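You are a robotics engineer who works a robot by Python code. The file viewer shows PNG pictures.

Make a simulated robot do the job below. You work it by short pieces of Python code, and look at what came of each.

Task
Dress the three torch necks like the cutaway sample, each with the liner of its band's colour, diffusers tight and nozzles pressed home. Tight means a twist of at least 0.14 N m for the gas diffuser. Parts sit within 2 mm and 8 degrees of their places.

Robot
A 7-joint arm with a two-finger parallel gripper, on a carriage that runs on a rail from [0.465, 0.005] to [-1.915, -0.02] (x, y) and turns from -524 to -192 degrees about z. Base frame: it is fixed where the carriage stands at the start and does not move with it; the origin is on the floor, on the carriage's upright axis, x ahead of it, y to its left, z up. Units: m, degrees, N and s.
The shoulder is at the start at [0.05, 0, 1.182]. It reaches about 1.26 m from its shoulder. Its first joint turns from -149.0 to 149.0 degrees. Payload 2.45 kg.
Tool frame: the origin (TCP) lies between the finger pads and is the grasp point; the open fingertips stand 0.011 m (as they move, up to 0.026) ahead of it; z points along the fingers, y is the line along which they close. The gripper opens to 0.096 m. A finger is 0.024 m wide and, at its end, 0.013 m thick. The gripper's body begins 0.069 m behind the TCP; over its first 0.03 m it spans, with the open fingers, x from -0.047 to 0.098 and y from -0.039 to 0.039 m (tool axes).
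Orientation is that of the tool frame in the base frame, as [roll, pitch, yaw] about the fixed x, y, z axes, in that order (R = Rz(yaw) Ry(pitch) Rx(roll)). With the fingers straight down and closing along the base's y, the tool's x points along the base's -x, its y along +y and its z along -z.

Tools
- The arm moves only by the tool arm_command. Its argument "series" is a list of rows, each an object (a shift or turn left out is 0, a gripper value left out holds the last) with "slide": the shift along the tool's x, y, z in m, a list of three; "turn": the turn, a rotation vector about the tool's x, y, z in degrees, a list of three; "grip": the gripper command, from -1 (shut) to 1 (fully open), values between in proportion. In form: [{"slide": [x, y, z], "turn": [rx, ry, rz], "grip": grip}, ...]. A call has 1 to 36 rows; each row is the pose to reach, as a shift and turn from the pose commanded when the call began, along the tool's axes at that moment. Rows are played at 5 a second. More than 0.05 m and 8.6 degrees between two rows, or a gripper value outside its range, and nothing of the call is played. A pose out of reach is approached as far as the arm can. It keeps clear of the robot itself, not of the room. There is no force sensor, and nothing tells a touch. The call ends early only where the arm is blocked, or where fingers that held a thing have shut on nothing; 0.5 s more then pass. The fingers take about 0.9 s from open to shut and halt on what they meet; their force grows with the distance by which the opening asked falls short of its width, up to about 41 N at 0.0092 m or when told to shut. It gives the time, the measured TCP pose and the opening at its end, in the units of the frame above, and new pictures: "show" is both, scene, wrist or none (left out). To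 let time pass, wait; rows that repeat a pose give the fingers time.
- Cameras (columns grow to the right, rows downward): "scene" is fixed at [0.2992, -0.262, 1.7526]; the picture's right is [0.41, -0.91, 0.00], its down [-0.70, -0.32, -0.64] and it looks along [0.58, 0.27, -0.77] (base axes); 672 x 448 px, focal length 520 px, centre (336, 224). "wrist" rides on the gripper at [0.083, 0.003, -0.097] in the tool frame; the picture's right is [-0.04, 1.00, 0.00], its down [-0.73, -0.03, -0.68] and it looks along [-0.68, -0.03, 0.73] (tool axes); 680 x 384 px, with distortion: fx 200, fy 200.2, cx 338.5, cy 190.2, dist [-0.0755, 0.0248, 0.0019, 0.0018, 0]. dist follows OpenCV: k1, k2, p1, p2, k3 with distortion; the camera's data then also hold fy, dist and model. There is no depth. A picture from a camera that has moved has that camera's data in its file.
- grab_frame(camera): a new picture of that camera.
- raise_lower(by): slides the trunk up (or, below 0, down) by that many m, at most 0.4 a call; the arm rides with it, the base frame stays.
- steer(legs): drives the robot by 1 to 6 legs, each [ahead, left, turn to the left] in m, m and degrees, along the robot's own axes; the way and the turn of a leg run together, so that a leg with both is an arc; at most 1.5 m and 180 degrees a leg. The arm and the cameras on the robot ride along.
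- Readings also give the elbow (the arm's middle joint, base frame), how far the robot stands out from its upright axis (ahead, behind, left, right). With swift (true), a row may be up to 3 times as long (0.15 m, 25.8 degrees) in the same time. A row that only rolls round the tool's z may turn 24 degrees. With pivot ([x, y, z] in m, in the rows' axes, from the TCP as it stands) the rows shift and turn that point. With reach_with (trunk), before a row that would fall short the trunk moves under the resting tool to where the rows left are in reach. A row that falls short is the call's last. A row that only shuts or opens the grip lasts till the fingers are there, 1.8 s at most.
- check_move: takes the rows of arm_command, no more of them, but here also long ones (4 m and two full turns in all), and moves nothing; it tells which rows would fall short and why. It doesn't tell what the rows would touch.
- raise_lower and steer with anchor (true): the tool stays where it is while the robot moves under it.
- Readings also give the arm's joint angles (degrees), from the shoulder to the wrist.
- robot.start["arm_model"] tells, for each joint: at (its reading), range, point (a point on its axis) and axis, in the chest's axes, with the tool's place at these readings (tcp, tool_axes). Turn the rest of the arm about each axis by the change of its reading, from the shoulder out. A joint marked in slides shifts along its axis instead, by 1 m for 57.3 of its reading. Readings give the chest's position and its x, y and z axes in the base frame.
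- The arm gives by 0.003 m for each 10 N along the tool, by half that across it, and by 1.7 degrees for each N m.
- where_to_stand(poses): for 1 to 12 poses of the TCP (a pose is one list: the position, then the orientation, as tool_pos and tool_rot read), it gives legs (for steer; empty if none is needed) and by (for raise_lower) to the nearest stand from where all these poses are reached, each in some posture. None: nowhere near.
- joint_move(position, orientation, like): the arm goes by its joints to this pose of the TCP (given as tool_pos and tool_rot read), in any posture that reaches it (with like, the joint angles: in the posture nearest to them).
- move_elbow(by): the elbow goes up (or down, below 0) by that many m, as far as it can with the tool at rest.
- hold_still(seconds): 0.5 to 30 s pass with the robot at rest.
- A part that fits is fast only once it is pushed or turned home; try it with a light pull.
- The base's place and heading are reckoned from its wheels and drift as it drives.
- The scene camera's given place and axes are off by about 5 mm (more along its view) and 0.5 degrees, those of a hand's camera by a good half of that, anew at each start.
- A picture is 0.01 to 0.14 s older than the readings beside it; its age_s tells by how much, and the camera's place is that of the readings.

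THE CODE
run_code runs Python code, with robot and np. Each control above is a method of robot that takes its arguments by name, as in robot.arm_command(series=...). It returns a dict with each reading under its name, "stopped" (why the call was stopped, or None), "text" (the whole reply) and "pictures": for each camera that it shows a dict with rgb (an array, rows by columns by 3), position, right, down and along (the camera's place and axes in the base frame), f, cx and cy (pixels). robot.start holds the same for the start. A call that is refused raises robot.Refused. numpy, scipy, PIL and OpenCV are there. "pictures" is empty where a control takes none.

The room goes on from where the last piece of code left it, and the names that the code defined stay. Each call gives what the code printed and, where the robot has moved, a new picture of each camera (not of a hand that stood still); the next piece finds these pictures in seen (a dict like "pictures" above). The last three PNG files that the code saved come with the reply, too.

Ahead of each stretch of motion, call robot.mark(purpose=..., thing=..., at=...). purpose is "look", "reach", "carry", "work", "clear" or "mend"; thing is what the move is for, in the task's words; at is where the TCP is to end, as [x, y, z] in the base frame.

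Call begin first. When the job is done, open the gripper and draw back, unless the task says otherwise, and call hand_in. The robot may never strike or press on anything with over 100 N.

Request:
begin()

```text
The code runs in /workdir/runs/start0.
time: 0.0
tool_pos: [0.51, -0.2252, 1.2067]
tool_rot: [-180.0, 0.1, -179.9]
gripper_width: 0.0959
joint angles: [26.1, 115.2, 3.1, 3.1, 0.0, -115.2, -26.1]
elbow: [0.4281, -0.1839, 1.3795]
trunk travel left (down, up): [-0.687, 0.023]
robot x, y, heading: [0.0001, 0.0012, -0.2]
stands out: [0.676, 2.126, 0.3, 0.295]
chest position: [0.0004, -0.0006, 1.1819]
chest axes: [[1.0, 0.0, 0.0], [0.0, 1.0, 0.0], [0.0, 0.0, 1.0]]
at 0 s; pictures: scene, wrist
```

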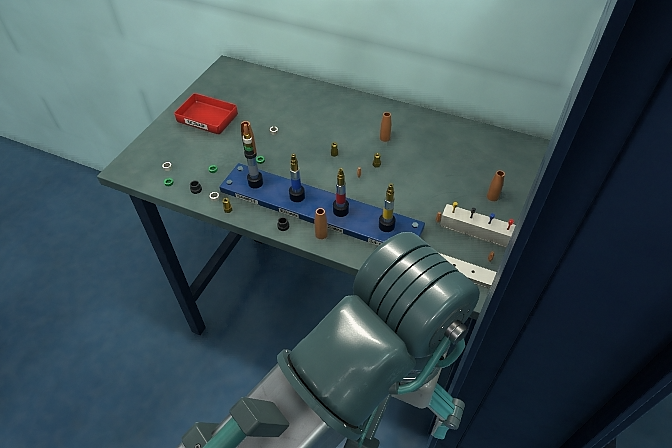

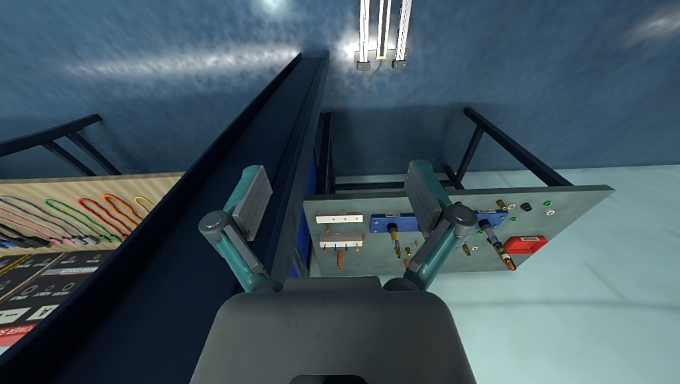

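```python
import cv2, json
from PIL import Image
S=robot.start
print({k:v for k,v in S.items() if k not in('pictures',)})
for c,p in S['pictures'].items():
    print(c,{k:v for k,v in p.items() if k!='rgb'})
def crop(p,x0,y0,x1,y1,s,name):
    im=p['rgb'] if isinstance(p,dict) else p
    Image.fromarray(im[y0:y1,x0:x1]).resize(((x1-x0)*s,(y1-y0)*s),Image.BICUBIC).save(name)
sc=S['pictures']['scene']
crop(sc,150,90,350,250,6,'a.png')
crop(sc,320,100,530,300,6,'b.png')
crop(S['pictures']['wrist'],300,180,580,290,5,'c.png')
```

```text
{'stopped': None, 'text': 'time: 0.0\ntool_pos: [0.51, -0.2252, 1.2067]\ntool_rot: [-180.0, 0.1, -179.9]\ngripper_width: 0.0959\njoint angles: [26.1, 115.2, 3.1, 3.1, 0.0, -115.2, -26.1]\nelbow: [0.4281, -0.1839, 1.3795]\ntrunk travel left (down, up): [-0.687, 0.023]\nrobot x, y, heading: [0.0001, 0.0012, -0.2]\nstands out: [0.676, 2.126, 0.3, 0.295]\nchest position: [0.0004, -0.0006, 1.1819]\nchest axes: [[1.0, 0.0, 0.0], [0.0, 1.0, 0.0], [0.0, 0.0, 1.0]]', 'time': 0.0, 'tool_pos': [0.51, -0.2252, 1.2067], 'tool_rot': [-180.0, 0.1, -179.9], 'gripper_width': 0.0959, 'joint angles': [26.1, 115.2, 3.1, 3.1, 0.0, -115.2, -26.1], 'elbow': [0.4281, -0.1839, 1.3795], 'trunk travel left (down, up)': [-0.687, 0.023], 'robot x, y, heading': [0.0001, 0.0012, -0.2], 'stands out': [0.676, 2.126, 0.3, 0.295], 'chest position': [0.0004, -0.0006, 1.1819], 'chest axes': [[1.0, 0.0, 0.0], [0.0, 1.0, 0.0], [0.0, 0.0, 1.0]], 'arm_model': {'at': [26.06, 115.17, 3.06, 3.06, 0.0, -115.17, -26.06], 'range': [[-147.0, 147.0], [38.0, 138.0], [0.0, 17.0], [0.0, 17.0], [-164.0, 164.0], [-115.0, 115.0], [-172.0, 172.0]], 'point': [[0.05, 0.0, -0.13], [0.05, 0.0, 0.0], [0.3698, -0.1564, 0.1673], [0.4295, -0.1856, 0.1985], [0.4295, -0.1856, 0.1985], [0.5108, -0.2253, 0.2411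], [0.5108, -0.2254, 0.1761]], 'axis': [[0.0, 0.0, -1.0], [-0.4393, -0.8983, 0.0], [0.813, -0.3976, 0.4254], [0.813, -0.3976, 0.4254], [0.813, -0.3976, 0.4254], [-0.4394, -0.8983, 0.0001], [0.0001, -0.0001, -1.0]], 'slides': [False, False, True, True, False, False, False], 'tcp': [0.5108, -0.2254, 0.0245], 'tool_axes': [[-1.0, 0.0, -0.0001], [0.0, 1.0, -0.0001], [0.0001, -0.0001, -1.0]]}}
scene {'position': array([ 0.2992, -0.262 ,  1.7526]), 'right': array([ 0.4142, -0.9102,  0.    ]), 'down': array([-0.698 , -0.3176, -0.6418]), 'along': array([ 0.5842,  0.2658, -0.7669]), 'f': 520.1, 'cx': 336.0, 'cy': 224.0, 'age_s': 0.046}
wrist {'position': array([ 0.4293, -0.2208,  1.3024]), 'right': array([ 0.0405,  0.9992, -0.001 ]), 'down': array([ 0.7328, -0.029 ,  0.6798]), 'along': array([ 0.6792, -0.0283, -0.7334]), 'f': 200.0, 'cx': 338.5, 'cy': 190.2, 'fy': 200.2, 'dist': array([-0.0755,  0.0248,  0.0019,  0.0018,  0.    ]), 'model': 'radial', 'age_s': 0.034}
at 0 s; pictures: a.png, b.png, c.png
```

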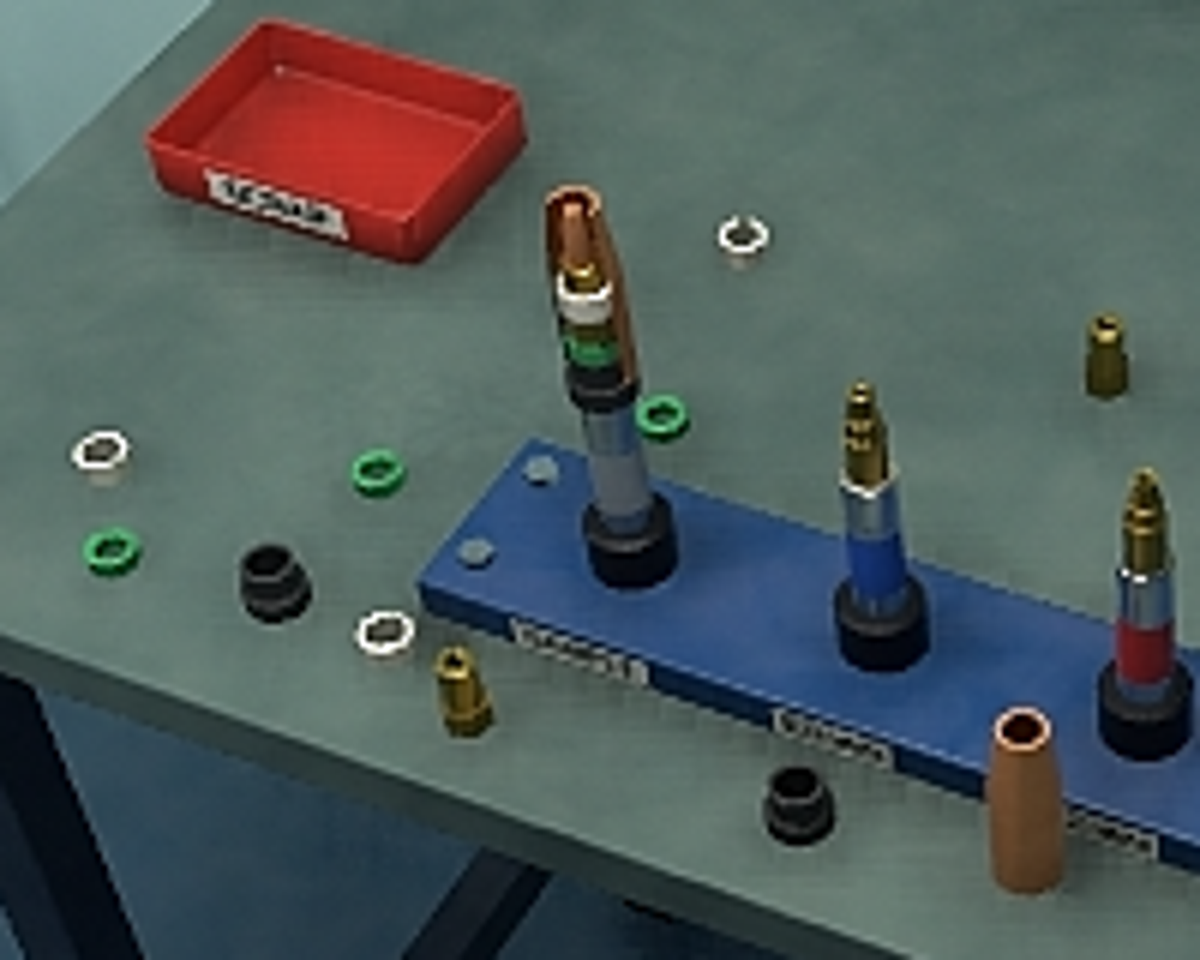

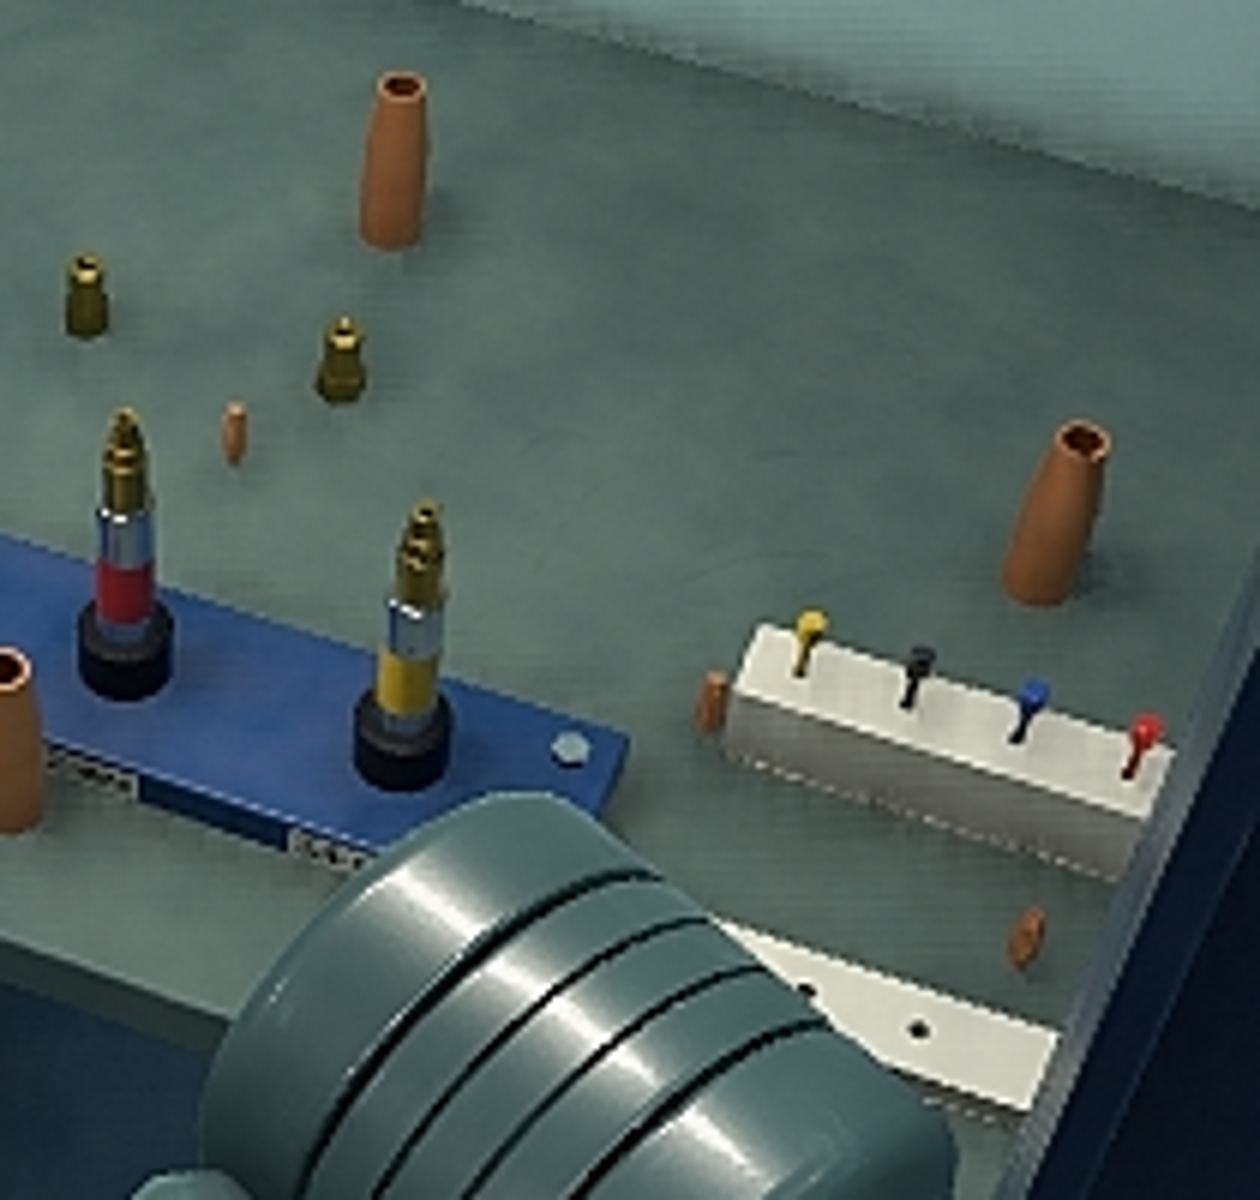

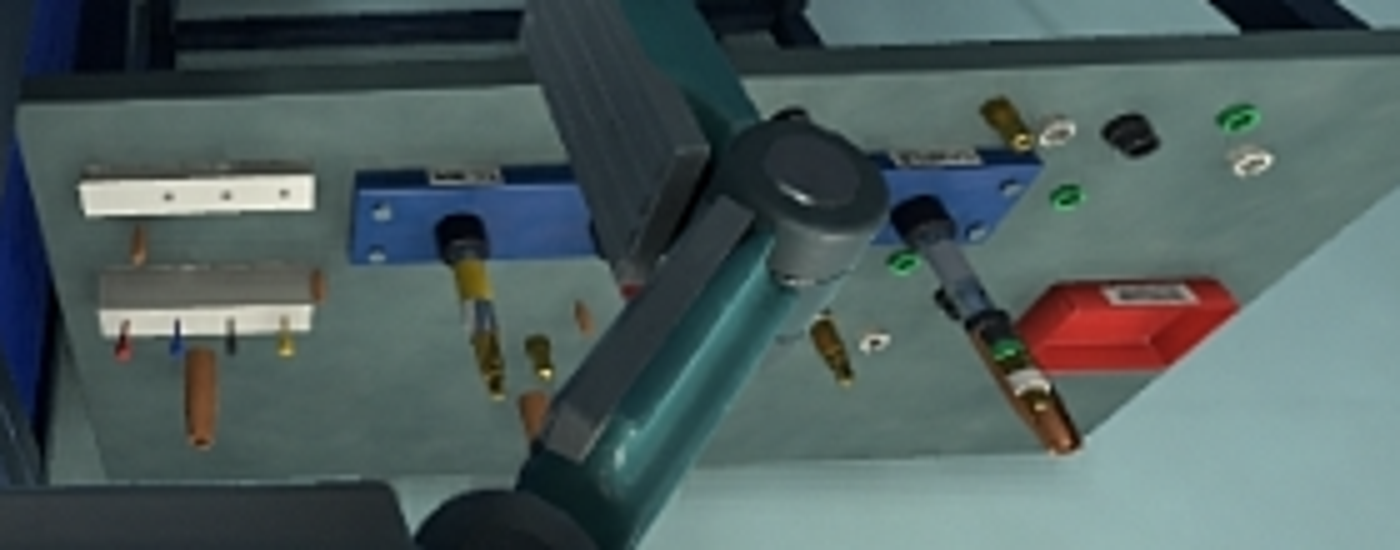

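```python
from scipy.spatial.transform import Rotation as Rot
def ray(p,u,v):
    if 'dist' in p:
        K=np.array([[p['f'],0,p['cx']],[0,p['fy'],p['cy']],[0,0,1]])
        xy=cv2.undistortPointsIter(np.array([[[u,v]]],float),K,np.array(p['dist']),None,None,(3,100,1e-9))[0,0]
    else: xy=[(u-p['cx'])/p['f'],(v-p['cy'])/p['f']]
    d=p['along']+xy[0]*p['right']+xy[1]*p['down']
    return np.array(p['position'],float),d/np.linalg.norm(d)
def tri(*rs):
    A=np.zeros((3,3));b=np.zeros(3)
    for o,d in rs:
        M=np.eye(3)-np.outer(d,d);A+=M;b+=M@o
    x=np.linalg.solve(A,b)
    return x,[np.linalg.norm(np.cross(x-o,d)) for o,d in rs]
def onz(p,u,v,z):
    o,d=ray(p,u,v);return o+d*(z-o[2])/d[2]
np.set_printoptions(precision=4,suppress=True,linewidth=150)
wr=S['pictures']['wrist']
A=lambda x,y:(150+x/6,90+y/6)
B=lambda x,y:(320+x/6,100+y/6)
C=lambda x,y:(300+x/5,180+y/5)
prs={'green1':(A(111,550),C(1239,119)),'white1':(A(101,450),C(1251,162)),'green2':(A(378,470),C(1066,197)),'white2':(A(385,632),C(1057,130)),
'white3':(A(743,235),C(875,343)),'sampletop':(A(573,198),C(1065,445)),'yeltop':(B(425,512),C(496,392)),'noz3':(B(1083,440),C(201,442)),'linY':(B(812,622),C(286,351)),'linR':(B(1148,727),C(122,355)),'hole':(B(918,1029),C(168,197)),'bolt':(B(569,746),C(377,256)),'corner':((98,177),(614,189))}
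for k,(a,b) in prs.items(): print(k,*tri(ray(sc,*a),ray(wr,*b)))
fr=[robot.grab_frame(camera='scene') for i in range(12)]
print(fr[0].keys(), fr[-1].get('time'))
ims=np.array([f['pictures']['scene']['rgb'] for f in fr],float)
print(ims.std(0).mean())
avg=ims.mean(0).astype(np.uint8)
crop(avg,225,110,315,210,12,'a.png')
```

```text
green1 [0.9332 0.4714 0.8571] [np.float64(0.0020801415765883354), np.float64(0.002080141576588284)]
white1 [0.9775 0.5085 0.859 ] [np.float64(0.002357502066820659), np.float64(0.002357502066820378)]
green2 [1.0204 0.4032 0.8523] [np.float64(0.002343180069521671), np.float64(0.0023431800695215897)]
white2 [0.9389 0.3463 0.8583] [np.float64(0.0030750259967799597), np.float64(0.003075025996779879)]
white3 [1.2067 0.3343 0.8596] [np.float64(0.0028031988836430917), np.float64(0.002803198883643003)]
sampletop [1.0141 0.2772 1.0417] [np.float64(0.0024183754361769955), np.float64(0.0024183754361767015)]
yeltop [ 1.0186 -0.0553  0.9909] [np.float64(0.0019295784071019894), np.float64(0.001929578407102087)]
noz3 [ 1.2271 -0.2491  0.9185] [np.float64(0.0024236836993826068), np.float64(0.002423683699382513)]
linY [ 1.1044 -0.1807  0.9073] [np.float64(0.002266959103872503), np.float64(0.0022669591038724404)]
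linR [ 1.106  -0.3039  0.9068] [np.float64(0.0017363953124358282), np.float64(0.001736395312435851)]
hole [ 0.987  -0.2633  0.8514] [np.float64(0.001981787059236045), np.float64(0.001981787059236029)]
bolt [ 1.0477 -0.1119  0.864 ] [np.float64(0.0023417554536032427), np.float64(0.00234175545360323)]
corner [0.8826 0.6488 0.8447] [np.float64(0.0026620685524218883), np.float64(0.0026620685524220804)]
dict_keys(['stopped', 'text', 'taken', 'pictures']) None
0.7152641034201841
at 0 s; pictures: a.png
```

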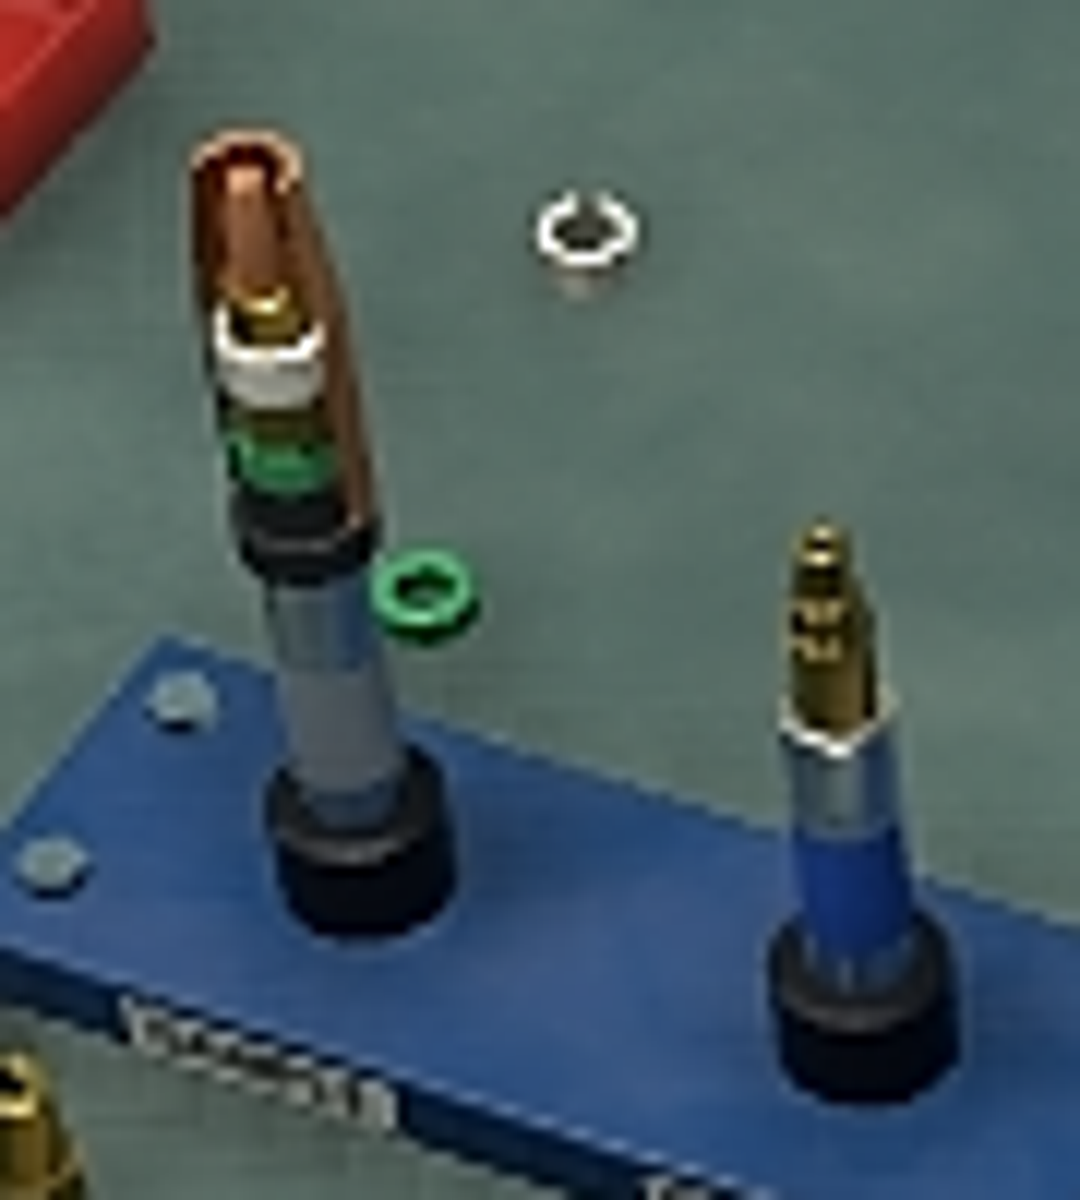

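```python
ZT=0.845
rough={'ins1':(A(275,598),0.002),'ins2':(A(799,820),0.002),'g1':(A(111,550),0.005),'g2':(A(378,470),.005),'g3':(A(662,413),.005),
'w1':(A(101,450),.01),'w2':(A(385,632),.01),'w3':(A(743,235),.01),'d1':(A(468,718),.002),'d2':(B(87,323),.002),'d3':(B(341,388),.002),
't1':(B(234,460),0),'t2':(B(708,730),.005),'t3':(B(1019,964),0.002),'n1':(A(1028,868),0),'n2':(B(391,230),0),'n3':(B(1037,582),0)}
P={}
for k,(uv,h) in rough.items():
    P[k]=onz(sc,*uv,ZT+h);print(k,P[k])
print('ins3',onz(wr,*C(950,302),ZT+0.008))
for uv in [(328,57),(301,53),(322,112),(332,112)]: print(uv,onz(wr,*uv,0))
for uv in [(304,200),(311,277),(614,189),(512,271)]: print(uv,onz(wr,*uv,ZT))
for uv in [(222,55),(545,137),(98,177)]: print(uv,onz(sc,*uv,ZT))
fr=[robot.grab_frame(camera='wrist') for i in range(12)]
ims=np.array([f['pictures']['wrist']['rgb'] for f in fr],float)
print(ims.std(0).mean(), fr[0]['text'],fr[-1]['text'])
print([f['pictures']['wrist']['position'] for f in fr])
crop((255*(ims.mean(0)/255)**0.6).astype(np.uint8),180,0,520,330,4,'a.png')
crop((255*(avg/255)**0.6).astype(np.uint8),0,0,672,448,2,'b.png')
```

```text
ins1 [0.9475 0.403  0.847 ]
ins2 [0.9324 0.1573 0.847 ]
g1 [0.9403 0.4766 0.85  ]
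g2 [1.0244 0.4038 0.85  ]
g3 [1.1031 0.3139 0.85  ]
w1 [0.9829 0.5112 0.855 ]
w2 [0.9442 0.3472 0.855 ]
w3 [1.2135 0.3354 0.855 ]
d1 [0.9246 0.2983 0.847 ]
d2 [1.2006 0.1523 0.847 ]
d3 [1.2083 0.039  0.847 ]
t1 [1.1524 0.064  0.845 ]
t2 [ 1.089  -0.1572  0.85  ]
t3 [ 1.0324 -0.2908  0.847 ]
n1 [0.9487 0.0695 0.845 ]
n2 [1.3127 0.0566 0.845 ]
n3 [ 1.2213 -0.2523  0.845 ]
ins3 [1.1543 0.3815 0.853 ]
(328, 57) [ 0.6156 -0.2896  0.    ]
(301, 53) [ 0.5885 -0.4382  0.    ]
(322, 112) [ 0.9299 -0.3516  0.    ]
(332, 112) [ 0.9329 -0.2858  0.    ]
(304, 200) [ 0.8921 -0.3532  0.845 ]
(311, 277) [ 1.4767 -0.411   0.845 ]
(614, 189) [0.8793 0.648  0.845 ]
(512, 271) [1.475  0.6632 0.845 ]
(222, 55) [1.4699 0.6621 0.845 ]
(545, 137) [ 1.4928 -0.3264  0.845 ]
(98, 177) [0.8852 0.6483 0.845 ]
3.871037249096485 taken taken
[array([ 0.4293, -0.2208,  1.3024]), array([ 0.4293, -0.2208,  1.3024]), array([ 0.4293, -0.2208,  1.3024]), array([ 0.4293, -0.2208,  1.3024]), array([ 0.4293, -0.2208,  1.3024]), array([ 0.4293, -0.2208,  1.3024]), array([ 0.4293, -0.2208,  1.3024]), array([ 0.4293, -0.2208,  1.3024]), array([ 0.4293, -0.2208,  1.3024]), array([ 0.4293, -0.2208,  1.3024]), array([ 0.4293, -0.2208,  1.3024]), array([ 0.4293, -0.2208,  1.3024])]
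at 0 s; pictures: a.png, b.png
```

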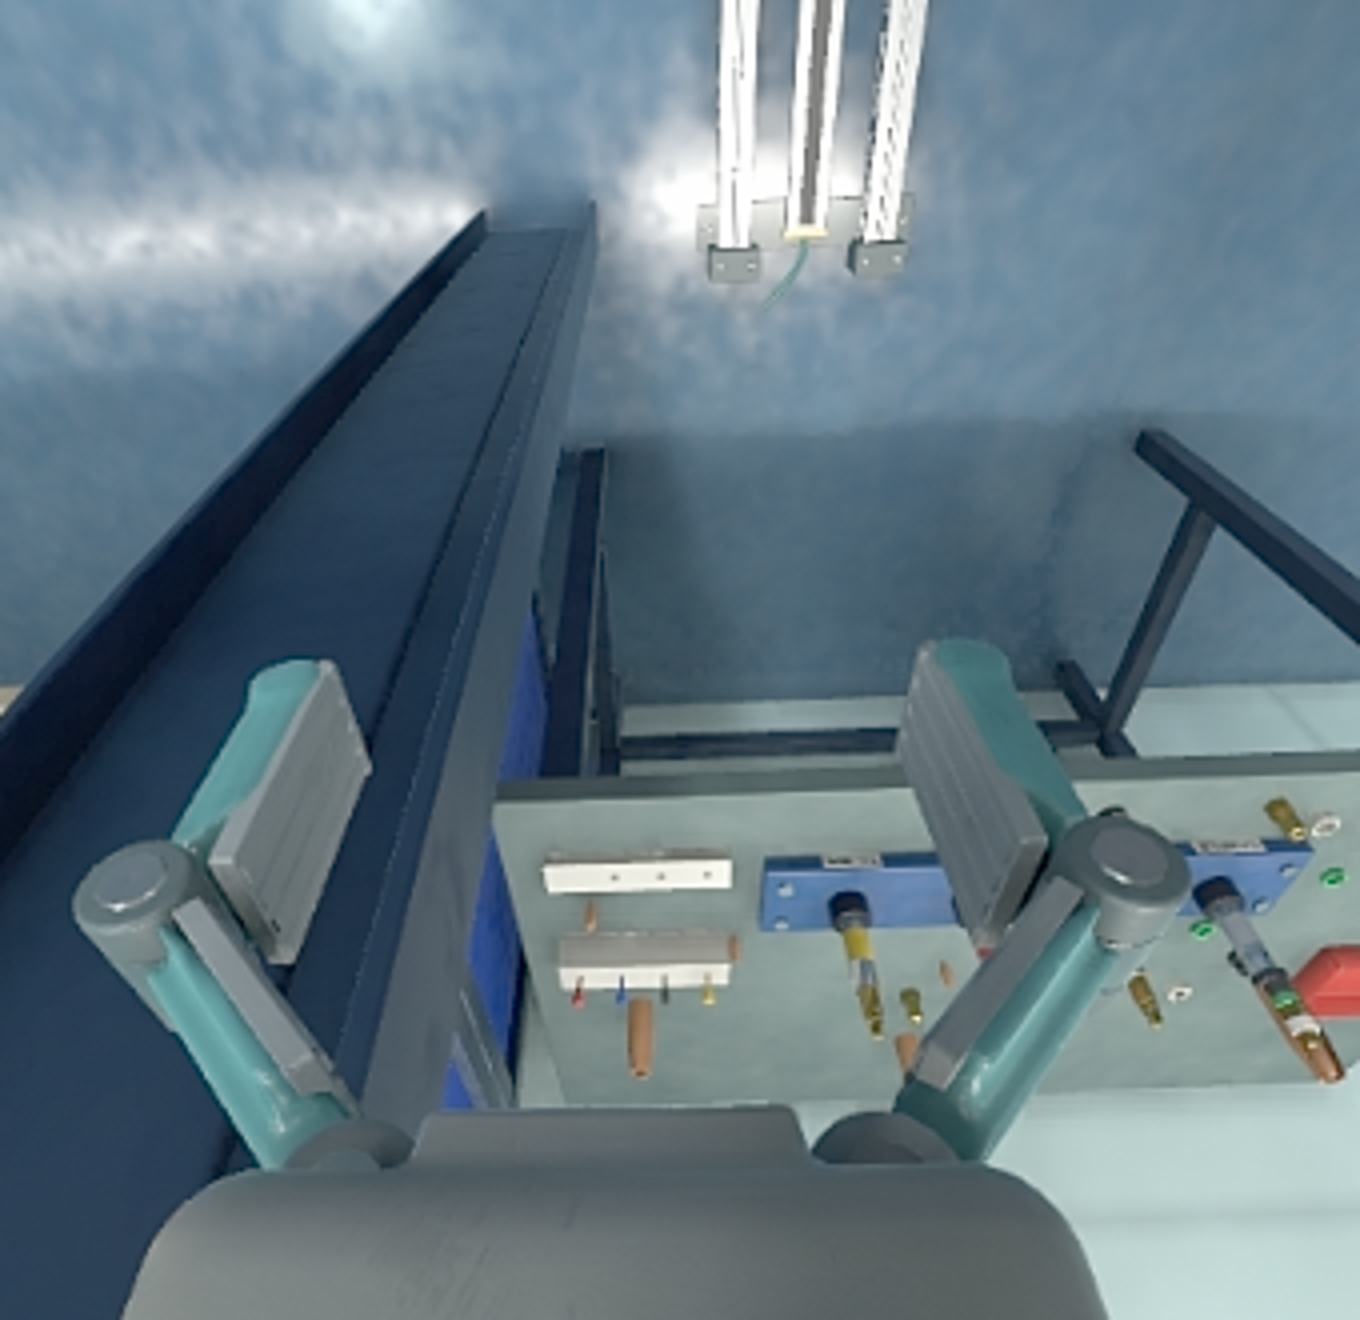

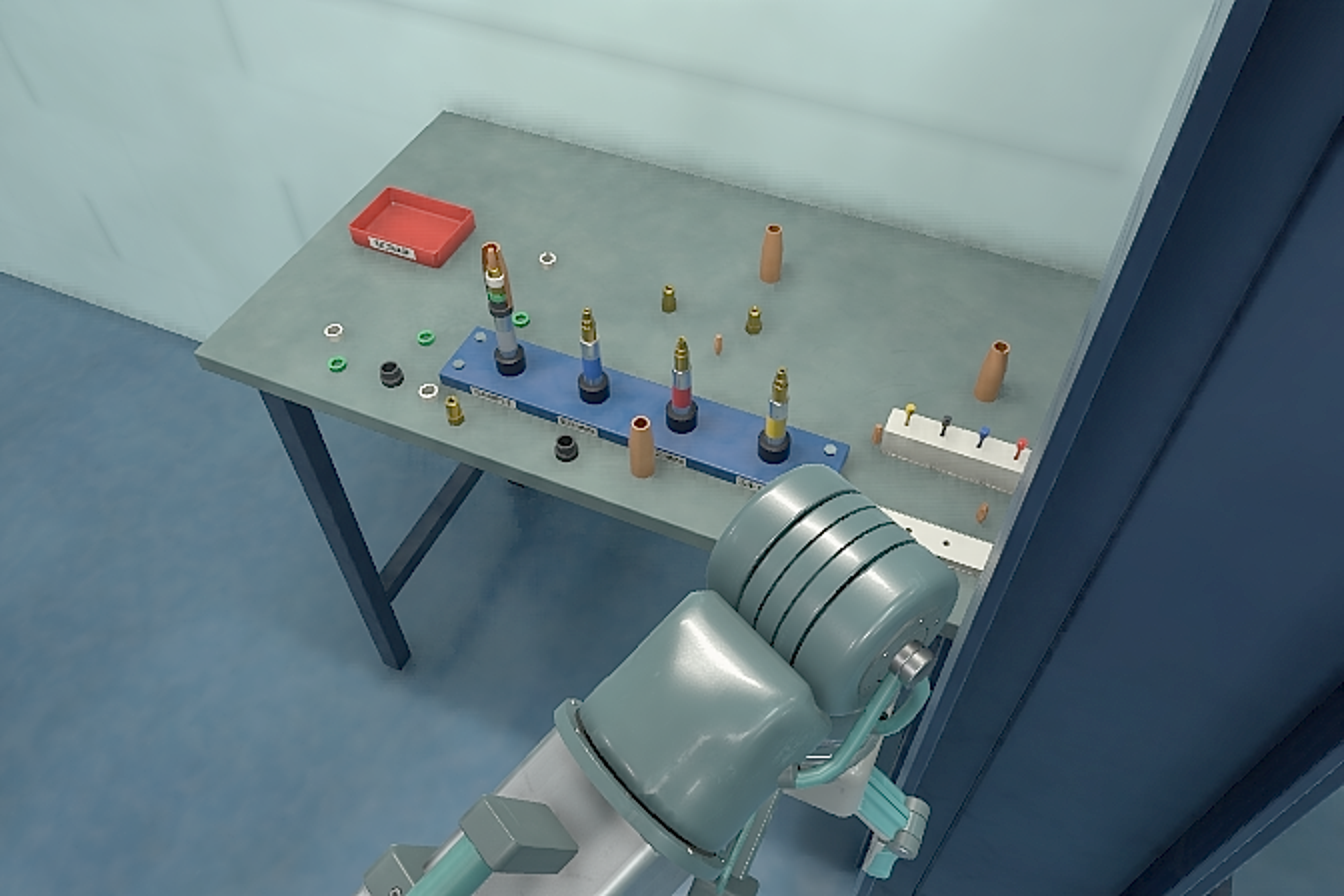

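```python
R0=np.diag([-1.,1,-1])
def RZ(a): return Rot.from_euler('z',a,degrees=True).as_matrix()
def Ry_(yaw): return RZ(yaw)@R0
def rpy(R): return list(Rot.from_matrix(R).as_euler('xyz',degrees=True))
poses=[[1.315,0.057,0.88]+rpy(Ry_(0)),[1.315,0.057,1.12]+rpy(Ry_(0)),[1.215,0.336,0.87]+rpy(Ry_(0)),[1.222,-0.252,0.88]+rpy(Ry_(0)),[0.983,0.512,0.87]+rpy(Ry_(0)),[0.93,0.07,0.88]+rpy(Ry_(0)),[1.017,-0.055,1.12]+rpy(Ry_(0))]
print(robot.where_to_stand(poses=[[float(x) for x in p] for p in poses])['text'])
# column edges
for uv in [(610,0),(500,270),(447,380)]:
    o,d=ray(sc,*uv);print(np.degrees(np.arctan2(d[1],d[0])))
for uv in [(328,55),(318,125),(303,200),(287,272),(310,130),(285,190),(265,265)]:
    o,d=ray(wr,*uv);print(uv,np.degrees(np.arctan2(d[1],d[0])))
def proj(p,X):
    X=np.atleast_2d(X)-p['position']
    x=X@p['right']/(X@p['along']);y=X@p['down']/(X@p['along'])
    if 'dist' in p:
        k1,k2,p1,p2,k3=p['dist'];r2=x*x+y*y;f=1+k1*r2+k2*r2*r2+k3*r2**3
        x,y=x*f+2*p1*x*y+p2*(r2+2*x*x),y*f+p1*(r2+2*y*y)+2*p2*x*y
    return np.stack([p['cx']+p['f']*x,p['cy']+p.get('fy',p['f'])*y],-1)
ch=np.array(S['chest position'])
for q in S['arm_model']['point'][2:]:
    X=ch+q;print(X,2*proj(sc,X),(X-sc['position'])@sc['along'])
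```

```text
legs: [[0.3703, 0.0038, 0.0]]
by: 0.0
-3.989449066494126
-4.316842680502546
-2.9308831096131667
(328, 55) -21.091284368315737
(318, 125) -15.766252153658748
(303, 200) -16.349618025040325
(287, 272) -17.265511792449203
(310, 130) -19.941458699234563
(285, 190) -24.015378736164283
(265, 265) -23.724376787073556
[ 0.3702 -0.157   1.3492] [[490.2925 931.3503]] 0.37875466
[ 0.4299 -0.1862  1.3804] [[631.5372 784.5504]] 0.3819427600000001
[ 0.4299 -0.1862  1.3804] [[631.5372 784.5504]] 0.3819427600000001
[ 0.5112 -0.2259  1.423 ] [[820.0033 588.3105]] 0.38621601999999994
[ 0.5112 -0.226   1.358 ] [[803.3095 671.8733]] 0.43603794000000007
at 0 s; pictures: scene, wrist
```

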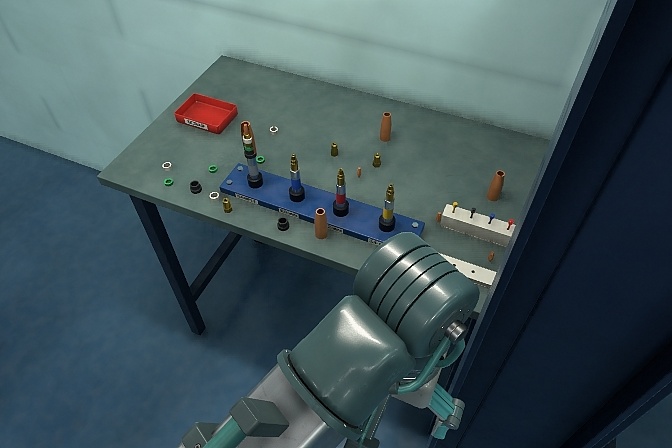

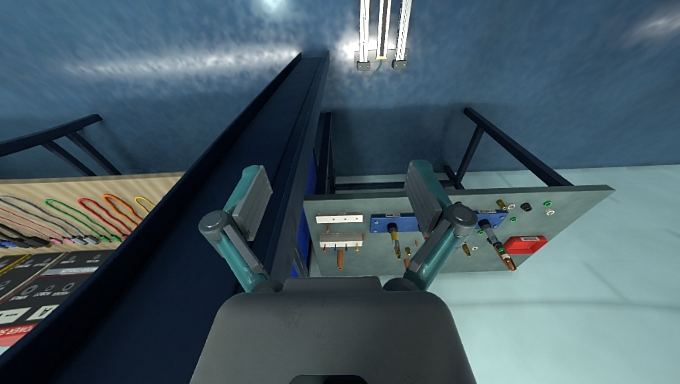

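```python
import pickle,time
LOG=[]
CMD={'p':np.array([0.5106,-0.2254,1.2065]),'R':R0.copy(),'w':0.096}
def Rread(r): return Rot.from_euler('xyz',r['tool_rot'],degrees=True).as_matrix()
def snap(r,tag,n=10,scene=False):
    fr=[robot.grab_frame(camera='wrist')['pictures']['wrist'] for i in range(n)]
    p=dict(fr[-1]);p['img']=np.mean([f['rgb'] for f in fr],0).astype(np.float32);p['rgb']=p['img'].round().astype(np.uint8)
    p['tag']=tag;p['tp']=np.array(r['tool_pos']);p['tR']=Rread(r);p['w']=r['gripper_width'];p['q']=r['joint angles']
    p['cp']=CMD['p'].copy();p['cR']=CMD['R'].copy();p['t']=r['time']
    if scene: p['scene']=robot.grab_frame(camera='scene')['pictures']['scene']
    LOG.append(p)
    print(len(LOG)-1,tag,'t',r['time'],'pos',p['tp'],'err mm',(1e3*(p['tp']-p['cp'])).round(1),'rot err',Rot.from_matrix(p['tR']@p['cR'].T).as_rotvec(degrees=True).round(2),'w',p['w'],'q7',p['q'][6],'stop',r['stopped'])
    return p
def send(poses,check=False):
    # poses: list of (p,R,w) in the base frame
    p0,Rc=CMD['p'],CMD['R'];rows=[]
    for p,R,w in poses:
        rows.append({'slide':[float(x) for x in Rc.T@(p-p0)],'turn':[float(x) for x in Rot.from_matrix(Rc.T@R).as_rotvec(degrees=True)],'grip':float(np.clip(w/0.048-1,-1,1))})
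    if check: return robot.check_move(series=rows)
    r=robot.arm_command(series=rows)
    CMD.update(p=np.array(poses[-1][0],float),R=poses[-1][1].copy(),w=poses[-1][2])
    global LAST;LAST=r
    if r['stopped']: print('STOPPED',r['text'])
    return r
def yaw_of(R):
    M=R@R0.T;return np.degrees(np.arctan2(M[1,0]-M[0,1],M[0,0]+M[1,1]))
def plan(wps,acc=0.45,wmax=41.):
    # wps: dicts p, yaw, w, v (speed on the way to it), r (corner radius); hand stays upright
    pts=[np.r_[CMD['p'],yaw_of(CMD['R']),CMD['w']]];vs=[];rs=[0]
    for k in wps:
        pts.append(np.r_[k.get('p',pts[-1][:3]),k.get('yaw',pts[-1][3]),k.get('w',pts[-1][4])]);vs.append(k.get('v',0.23));rs.append(k.get('r',0.03))
    rs[-1]=0
    def L(a,b): return max(np.linalg.norm(a[:3]-b[:3]),abs(a[3]-b[3])*0.0005,1e-5)
    D=[pts[0]];V=[vs[0]]
    for i in range(1,len(pts)):
        a,b=pts[i-1],pts[i]
        if i<len(pts)-1:
            c=pts[i+1];r1=min(rs[i],L(a,b)*(0.5 if i>1 else 1));r2=min(rs[i],L(b,c)*(0.5 if i<len(pts)-2 else 1))
            e=b+(a-b)*r1/L(a,b);f=b+(c-b)*r2/L(b,c)
        else: e=b
        s=D[-1];n=max(int(L(s,e)/0.0005),8)
        for t in np.linspace(0,1,n+1)[1:]: D.append(s+(e-s)*t);V.append(vs[i-1])
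        if i<len(pts)-1 and rs[i]>0:
            for t in np.linspace(0,1,61)[1:]: D.append((1-t)**2*e+2*t*(1-t)*b+t*t*f);V.append(vs[i-1]+(vs[i]-vs[i-1])*t)
    D=np.array(D);V=np.array(V);d=np.diff(D,axis=0)
    ds=np.maximum(np.maximum(np.linalg.norm(d[:,:3],axis=1),abs(d[:,3])*0.0005),1e-8)
    V[1:]=np.minimum(V[1:],wmax*ds/np.maximum(abs(d[:,3]),1e-12));V[0]=0;V[-1]=0
    for i in range(1,len(V)): V[i]=min(V[i],np.sqrt(V[i-1]**2+2*acc*ds[i-1]))
    for i in range(len(V)-2,-1,-1): V[i]=min(V[i],np.sqrt(V[i+1]**2+2*acc*ds[i]))
    T=np.r_[0,np.cumsum(2*ds/(V[1:]+V[:-1]))];n=max(int(np.ceil(T[-1]/0.2)),1)
    out=[]
    for t in np.linspace(0,T[-1],n+1)[1:]:
        x=np.array([np.interp(t,T,D[:,j]) for j in range(5)]);out.append((x[:3],Ry_(x[3]),x[4]))
    return out
def go(*wps,**k):
    ps=plan(wps,**k)
    while ps:
        r=send(ps[:36]);ps=ps[36:]
        if r['stopped']: raise RuntimeError('stopped')
    return r
def grip(w): return send([(CMD['p'],CMD['R'],w)])
W=lambda x,y,z,**k:dict(p=np.array([x,y,z],float),**k)
snap(S,'start',scene=True)
robot.mark(purpose='reach',thing='yellow liner',at=[1.105,-0.18,0.925])
r=go(W(0.575,-0.08,1.10,w=0.028));snap(r,'swing',scene=True)
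c0=r['robot x, y, heading'];print(r['text'])
r=robot.steer(legs=[[0.34,0.0035,0]]);print(r['text'])
CMD['p']=CMD['p']+[0.34,0.0035,0]
snap(r,'driven',scene=True);
```

```text
0 start t 0.0 pos [ 0.51   -0.2252  1.2067] err mm [-0.6  0.2  0.2] rot err [ 0.  -0.1  0.1] w 0.0959 q7 -26.1 stop None
1 swing t 1.9 pos [ 0.5743 -0.0793  1.0998] err mm [-0.7  0.7 -0.2] rot err [-0.2 -0.2 -0. ] w 0.0286 q7 -8.6 stop None
time: 1.9
tool_pos: [0.5743, -0.0793, 1.0998]
tool_rot: [-179.8, 0.2, -180.0]
gripper_width: 0.0286
joint angles: [8.5, 104.3, 2.5, 2.5, -0.2, -104.1, -8.6]
elbow: [0.4788, -0.0641, 1.2911]
joints allow a turn about the tool's z of: [180.0, -160.0]
trunk travel left (down, up): [-0.687, 0.023]
robot x, y, heading: [0.0001, 0.0012, -0.2]
stands out: [0.676, 2.126, 0.3, 0.219]
chest position: [0.0004, -0.0006, 1.1819]
chest axes: [[1.0, 0.0, 0.0], [0.0, 1.0, 0.0], [0.0, 0.0, 1.0]]
time: 4.5
tool_pos: [0.9032, -0.0787, 1.0993]
tool_rot: [-179.7, 0.2, 179.7]
gripper_width: 0.0286
joint angles: [8.6, 104.3, 2.5, 2.5, -0.2, -104.1, -8.6]
elbow: [0.8073, -0.0633, 1.2926]
trunk travel left (down, up): [-0.687, 0.023]
robot x, y, heading: [0.3301, 0.0026, -0.2]
stands out: [0.621, 2.458, 0.299, 0.218]
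chest position: [0.3295, 0.0031, 1.1822]
chest axes: [[1.0, -0.0046, 0.0002], [0.0046, 1.0, 0.0002], [-0.0002, -0.0002, 1.0]]
2 driven t 4.5 pos [ 0.9032 -0.0787  1.0993] err mm [-11.8  -2.2  -0.7] rot err [-0.3 -0.2 -0.3] w 0.0286 q7 -8.6 stop None
at 5 s; pictures: scene, wrist
```

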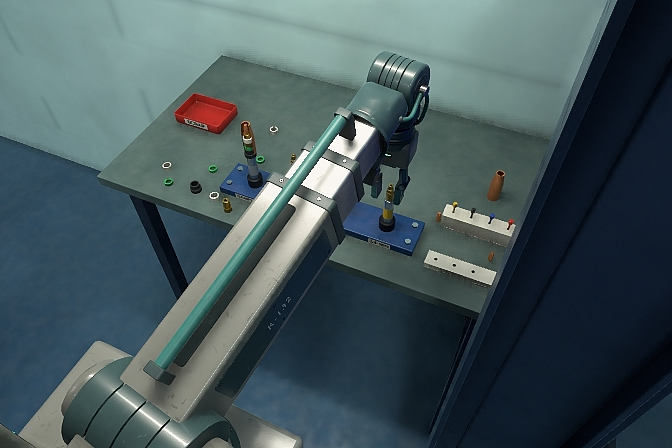

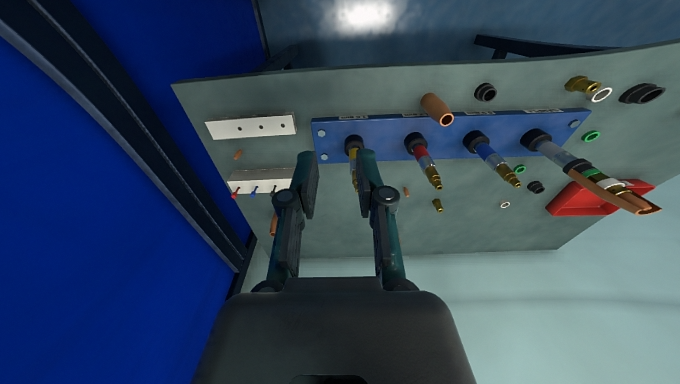

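```python
CMD['p']=np.array([0.9040,-0.0782,1.0997])
def view(p,x0,y0,x1,y1,s,name,g=0.65,marks=None,lines=None):
    im=p['img'] if 'img' in p else p['rgb'].astype(np.float32)
    im=(255*(np.clip(im[y0:y1,x0:x1],0,255)/255)**g).astype(np.float32)
    o=np.clip(cv2.resize(im,None,fx=s,fy=s,interpolation=cv2.INTER_CUBIC),0,255).astype(np.uint8)
    T=lambda uv:((np.atleast_2d(uv)-[x0,y0]+0.5)*s-0.5)
    step=10 if s>=5 else 20
    for u in range(-(-x0//step)*step,x1,step):
        X=int(T([u,0])[0,0]);cv2.line(o,(X,0),(X,8),(255,255,0),1);cv2.putText(o,str(u),(X-12,20),0,0.4,(255,255,0),1)
    for v in range(-(-y0//step)*step,y1,step):
        Y=int(T([0,v])[0,1]);cv2.line(o,(0,Y),(8,Y),(255,255,0),1);cv2.putText(o,str(v),(10,Y+4),0,0.4,(255,255,0),1)
    if marks is not None:
        for m in T(marks): cv2.circle(o,(int(m[0]*16),int(m[1]*16)),24,(255,0,255),-1,cv2.LINE_AA,4)
    for l in lines or []:
        cv2.polylines(o,[(T(l)*16).astype(np.int32)],False,(255,0,255),1,cv2.LINE_AA,4)
    if name: Image.fromarray(o).save(name)
    return o
view(LOG[2],500,60,680,230,7,'a.png')
view(LOG[2],340,70,530,230,7,'b.png')
view(LOG[2],190,100,410,260,6,'c.png');
```

```text
at 5 s; pictures: a.png, b.png, c.png
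```

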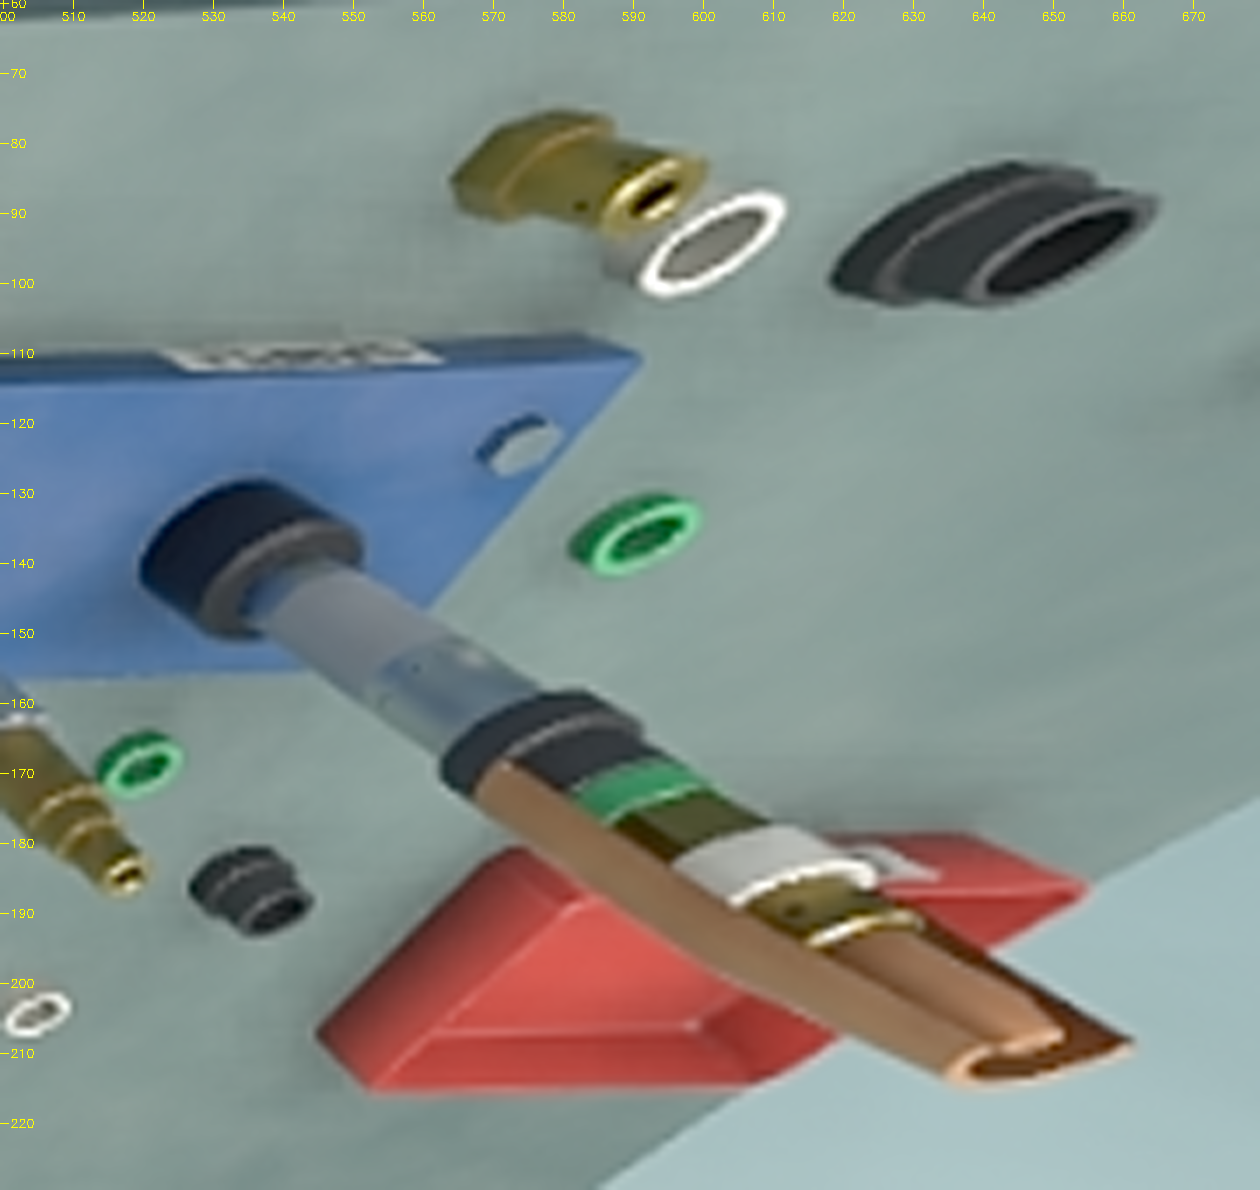

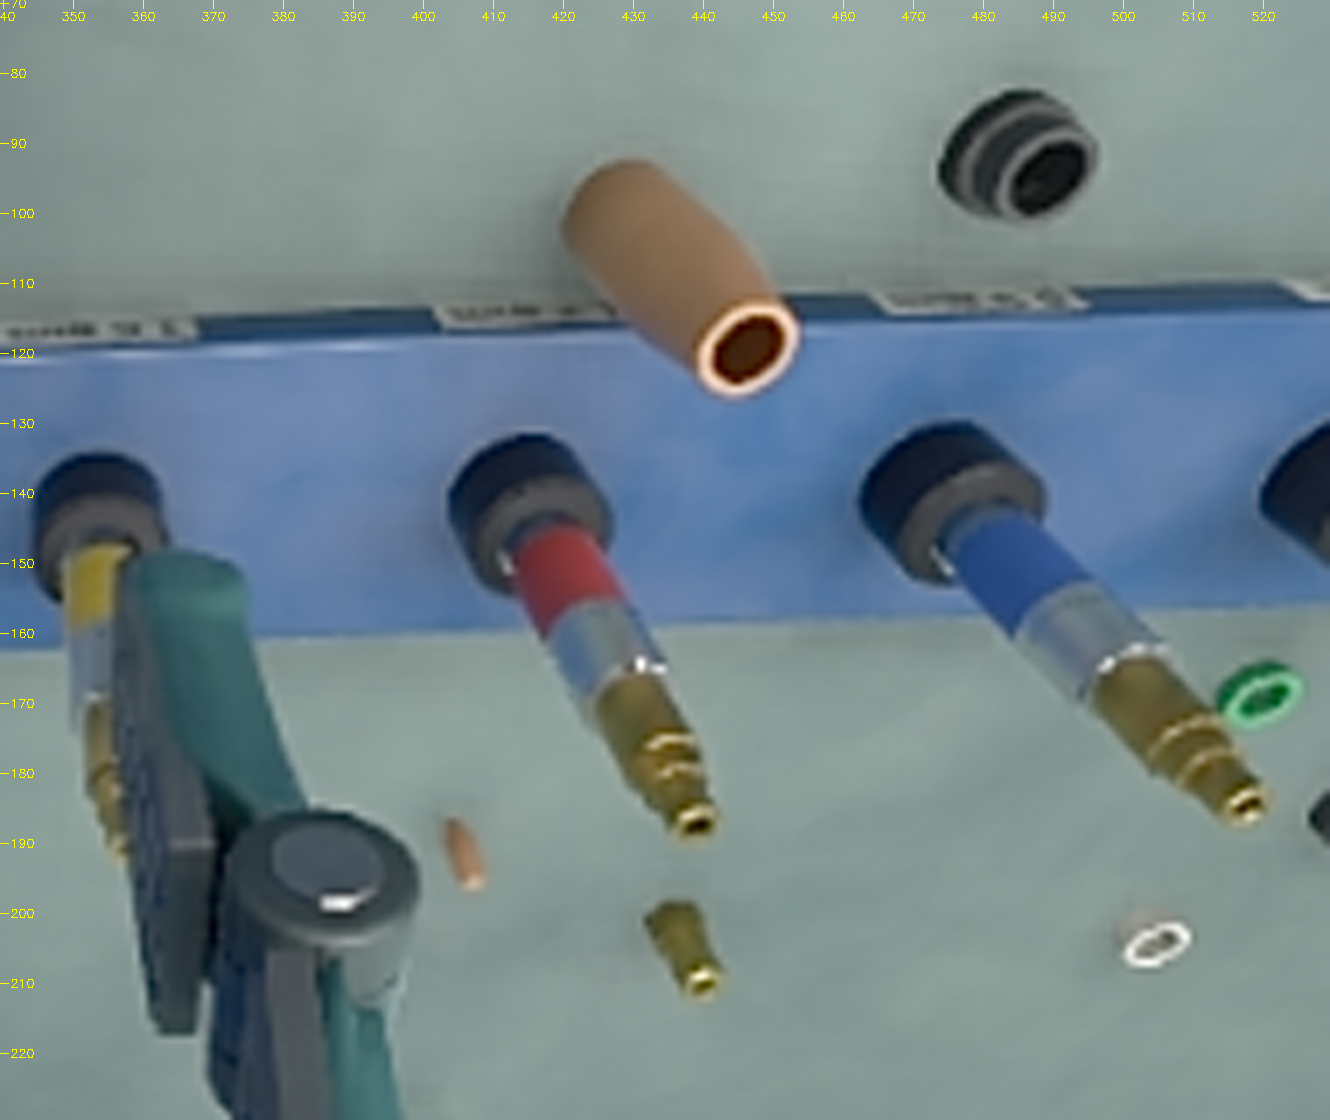

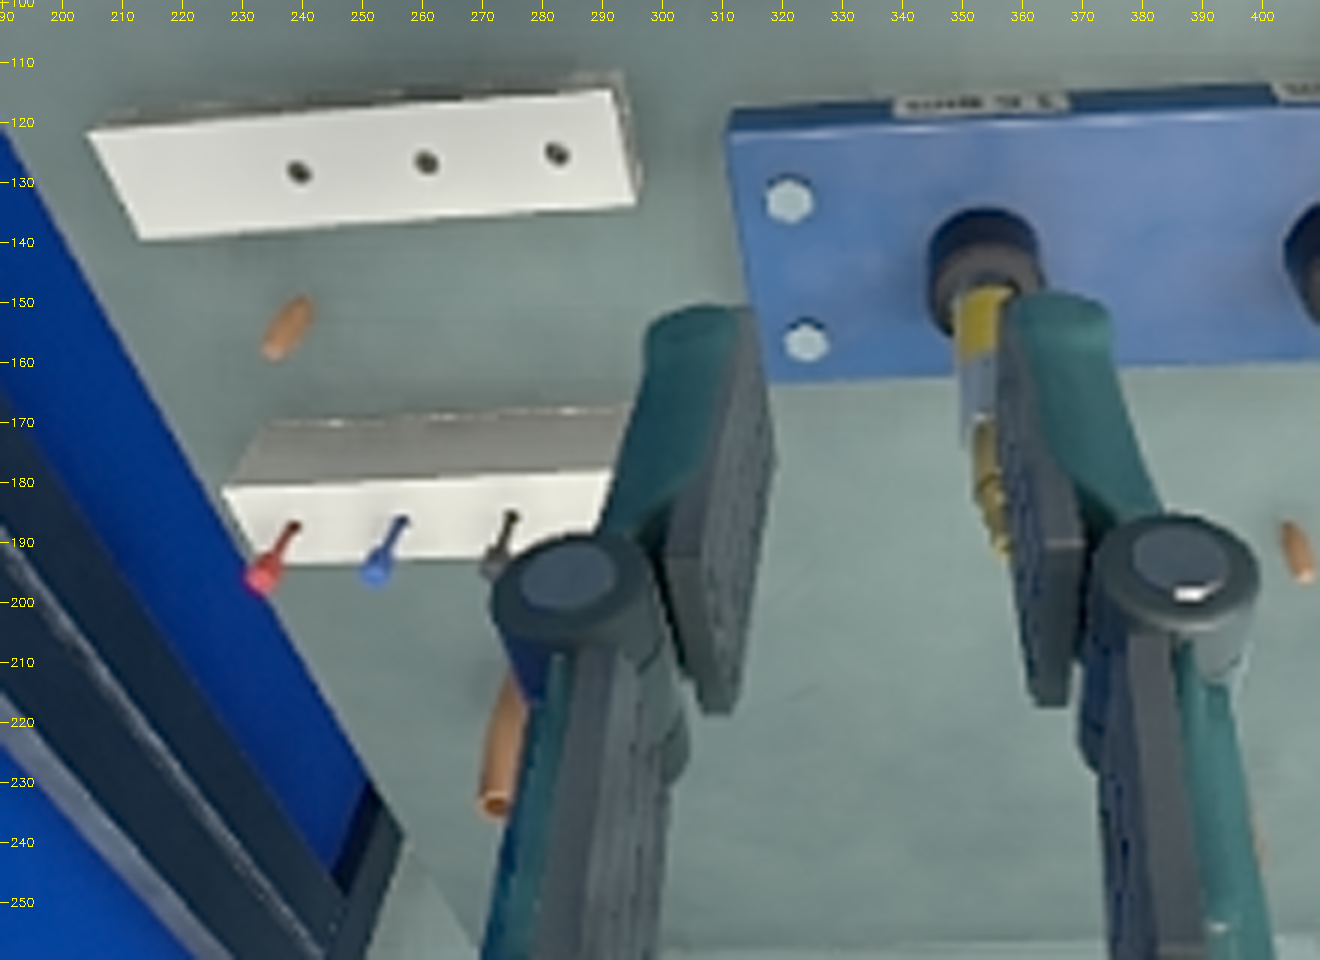

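```python
robot.mark(purpose='reach',thing='yellow liner',at=[1.105,-0.181,0.925])
r=go(W(1.01,-0.133,1.045));snap(r,'way',scene=True)
r=go(W(1.105,-0.181,0.985,r=0.02),W(1.105,-0.181,0.96));snap(r,'over linY',scene=True)
view(LOG[3],380,60,680,260,4,'a.png')
view(LOG[3],160,30,400,240,5,'b.png')
view(LOG[4],160,60,420,240,5,'c.png');
```

```text
3 way t 6.2 pos [ 1.0123 -0.1329  1.0473] err mm [2.3 0.1 2.3] rot err [-0.2 -0.1 -0.2] w 0.0286 q7 -12.0 stop None
4 over linY t 7.8 pos [ 1.1057 -0.1827  0.9626] err mm [ 0.7 -1.7  2.6] rot err [-0.3 -0.2 -0.3] w 0.0286 q7 -14.1 stop None
at 8 s; pictures: scene, wrist, a.png, b.png, c.png
```

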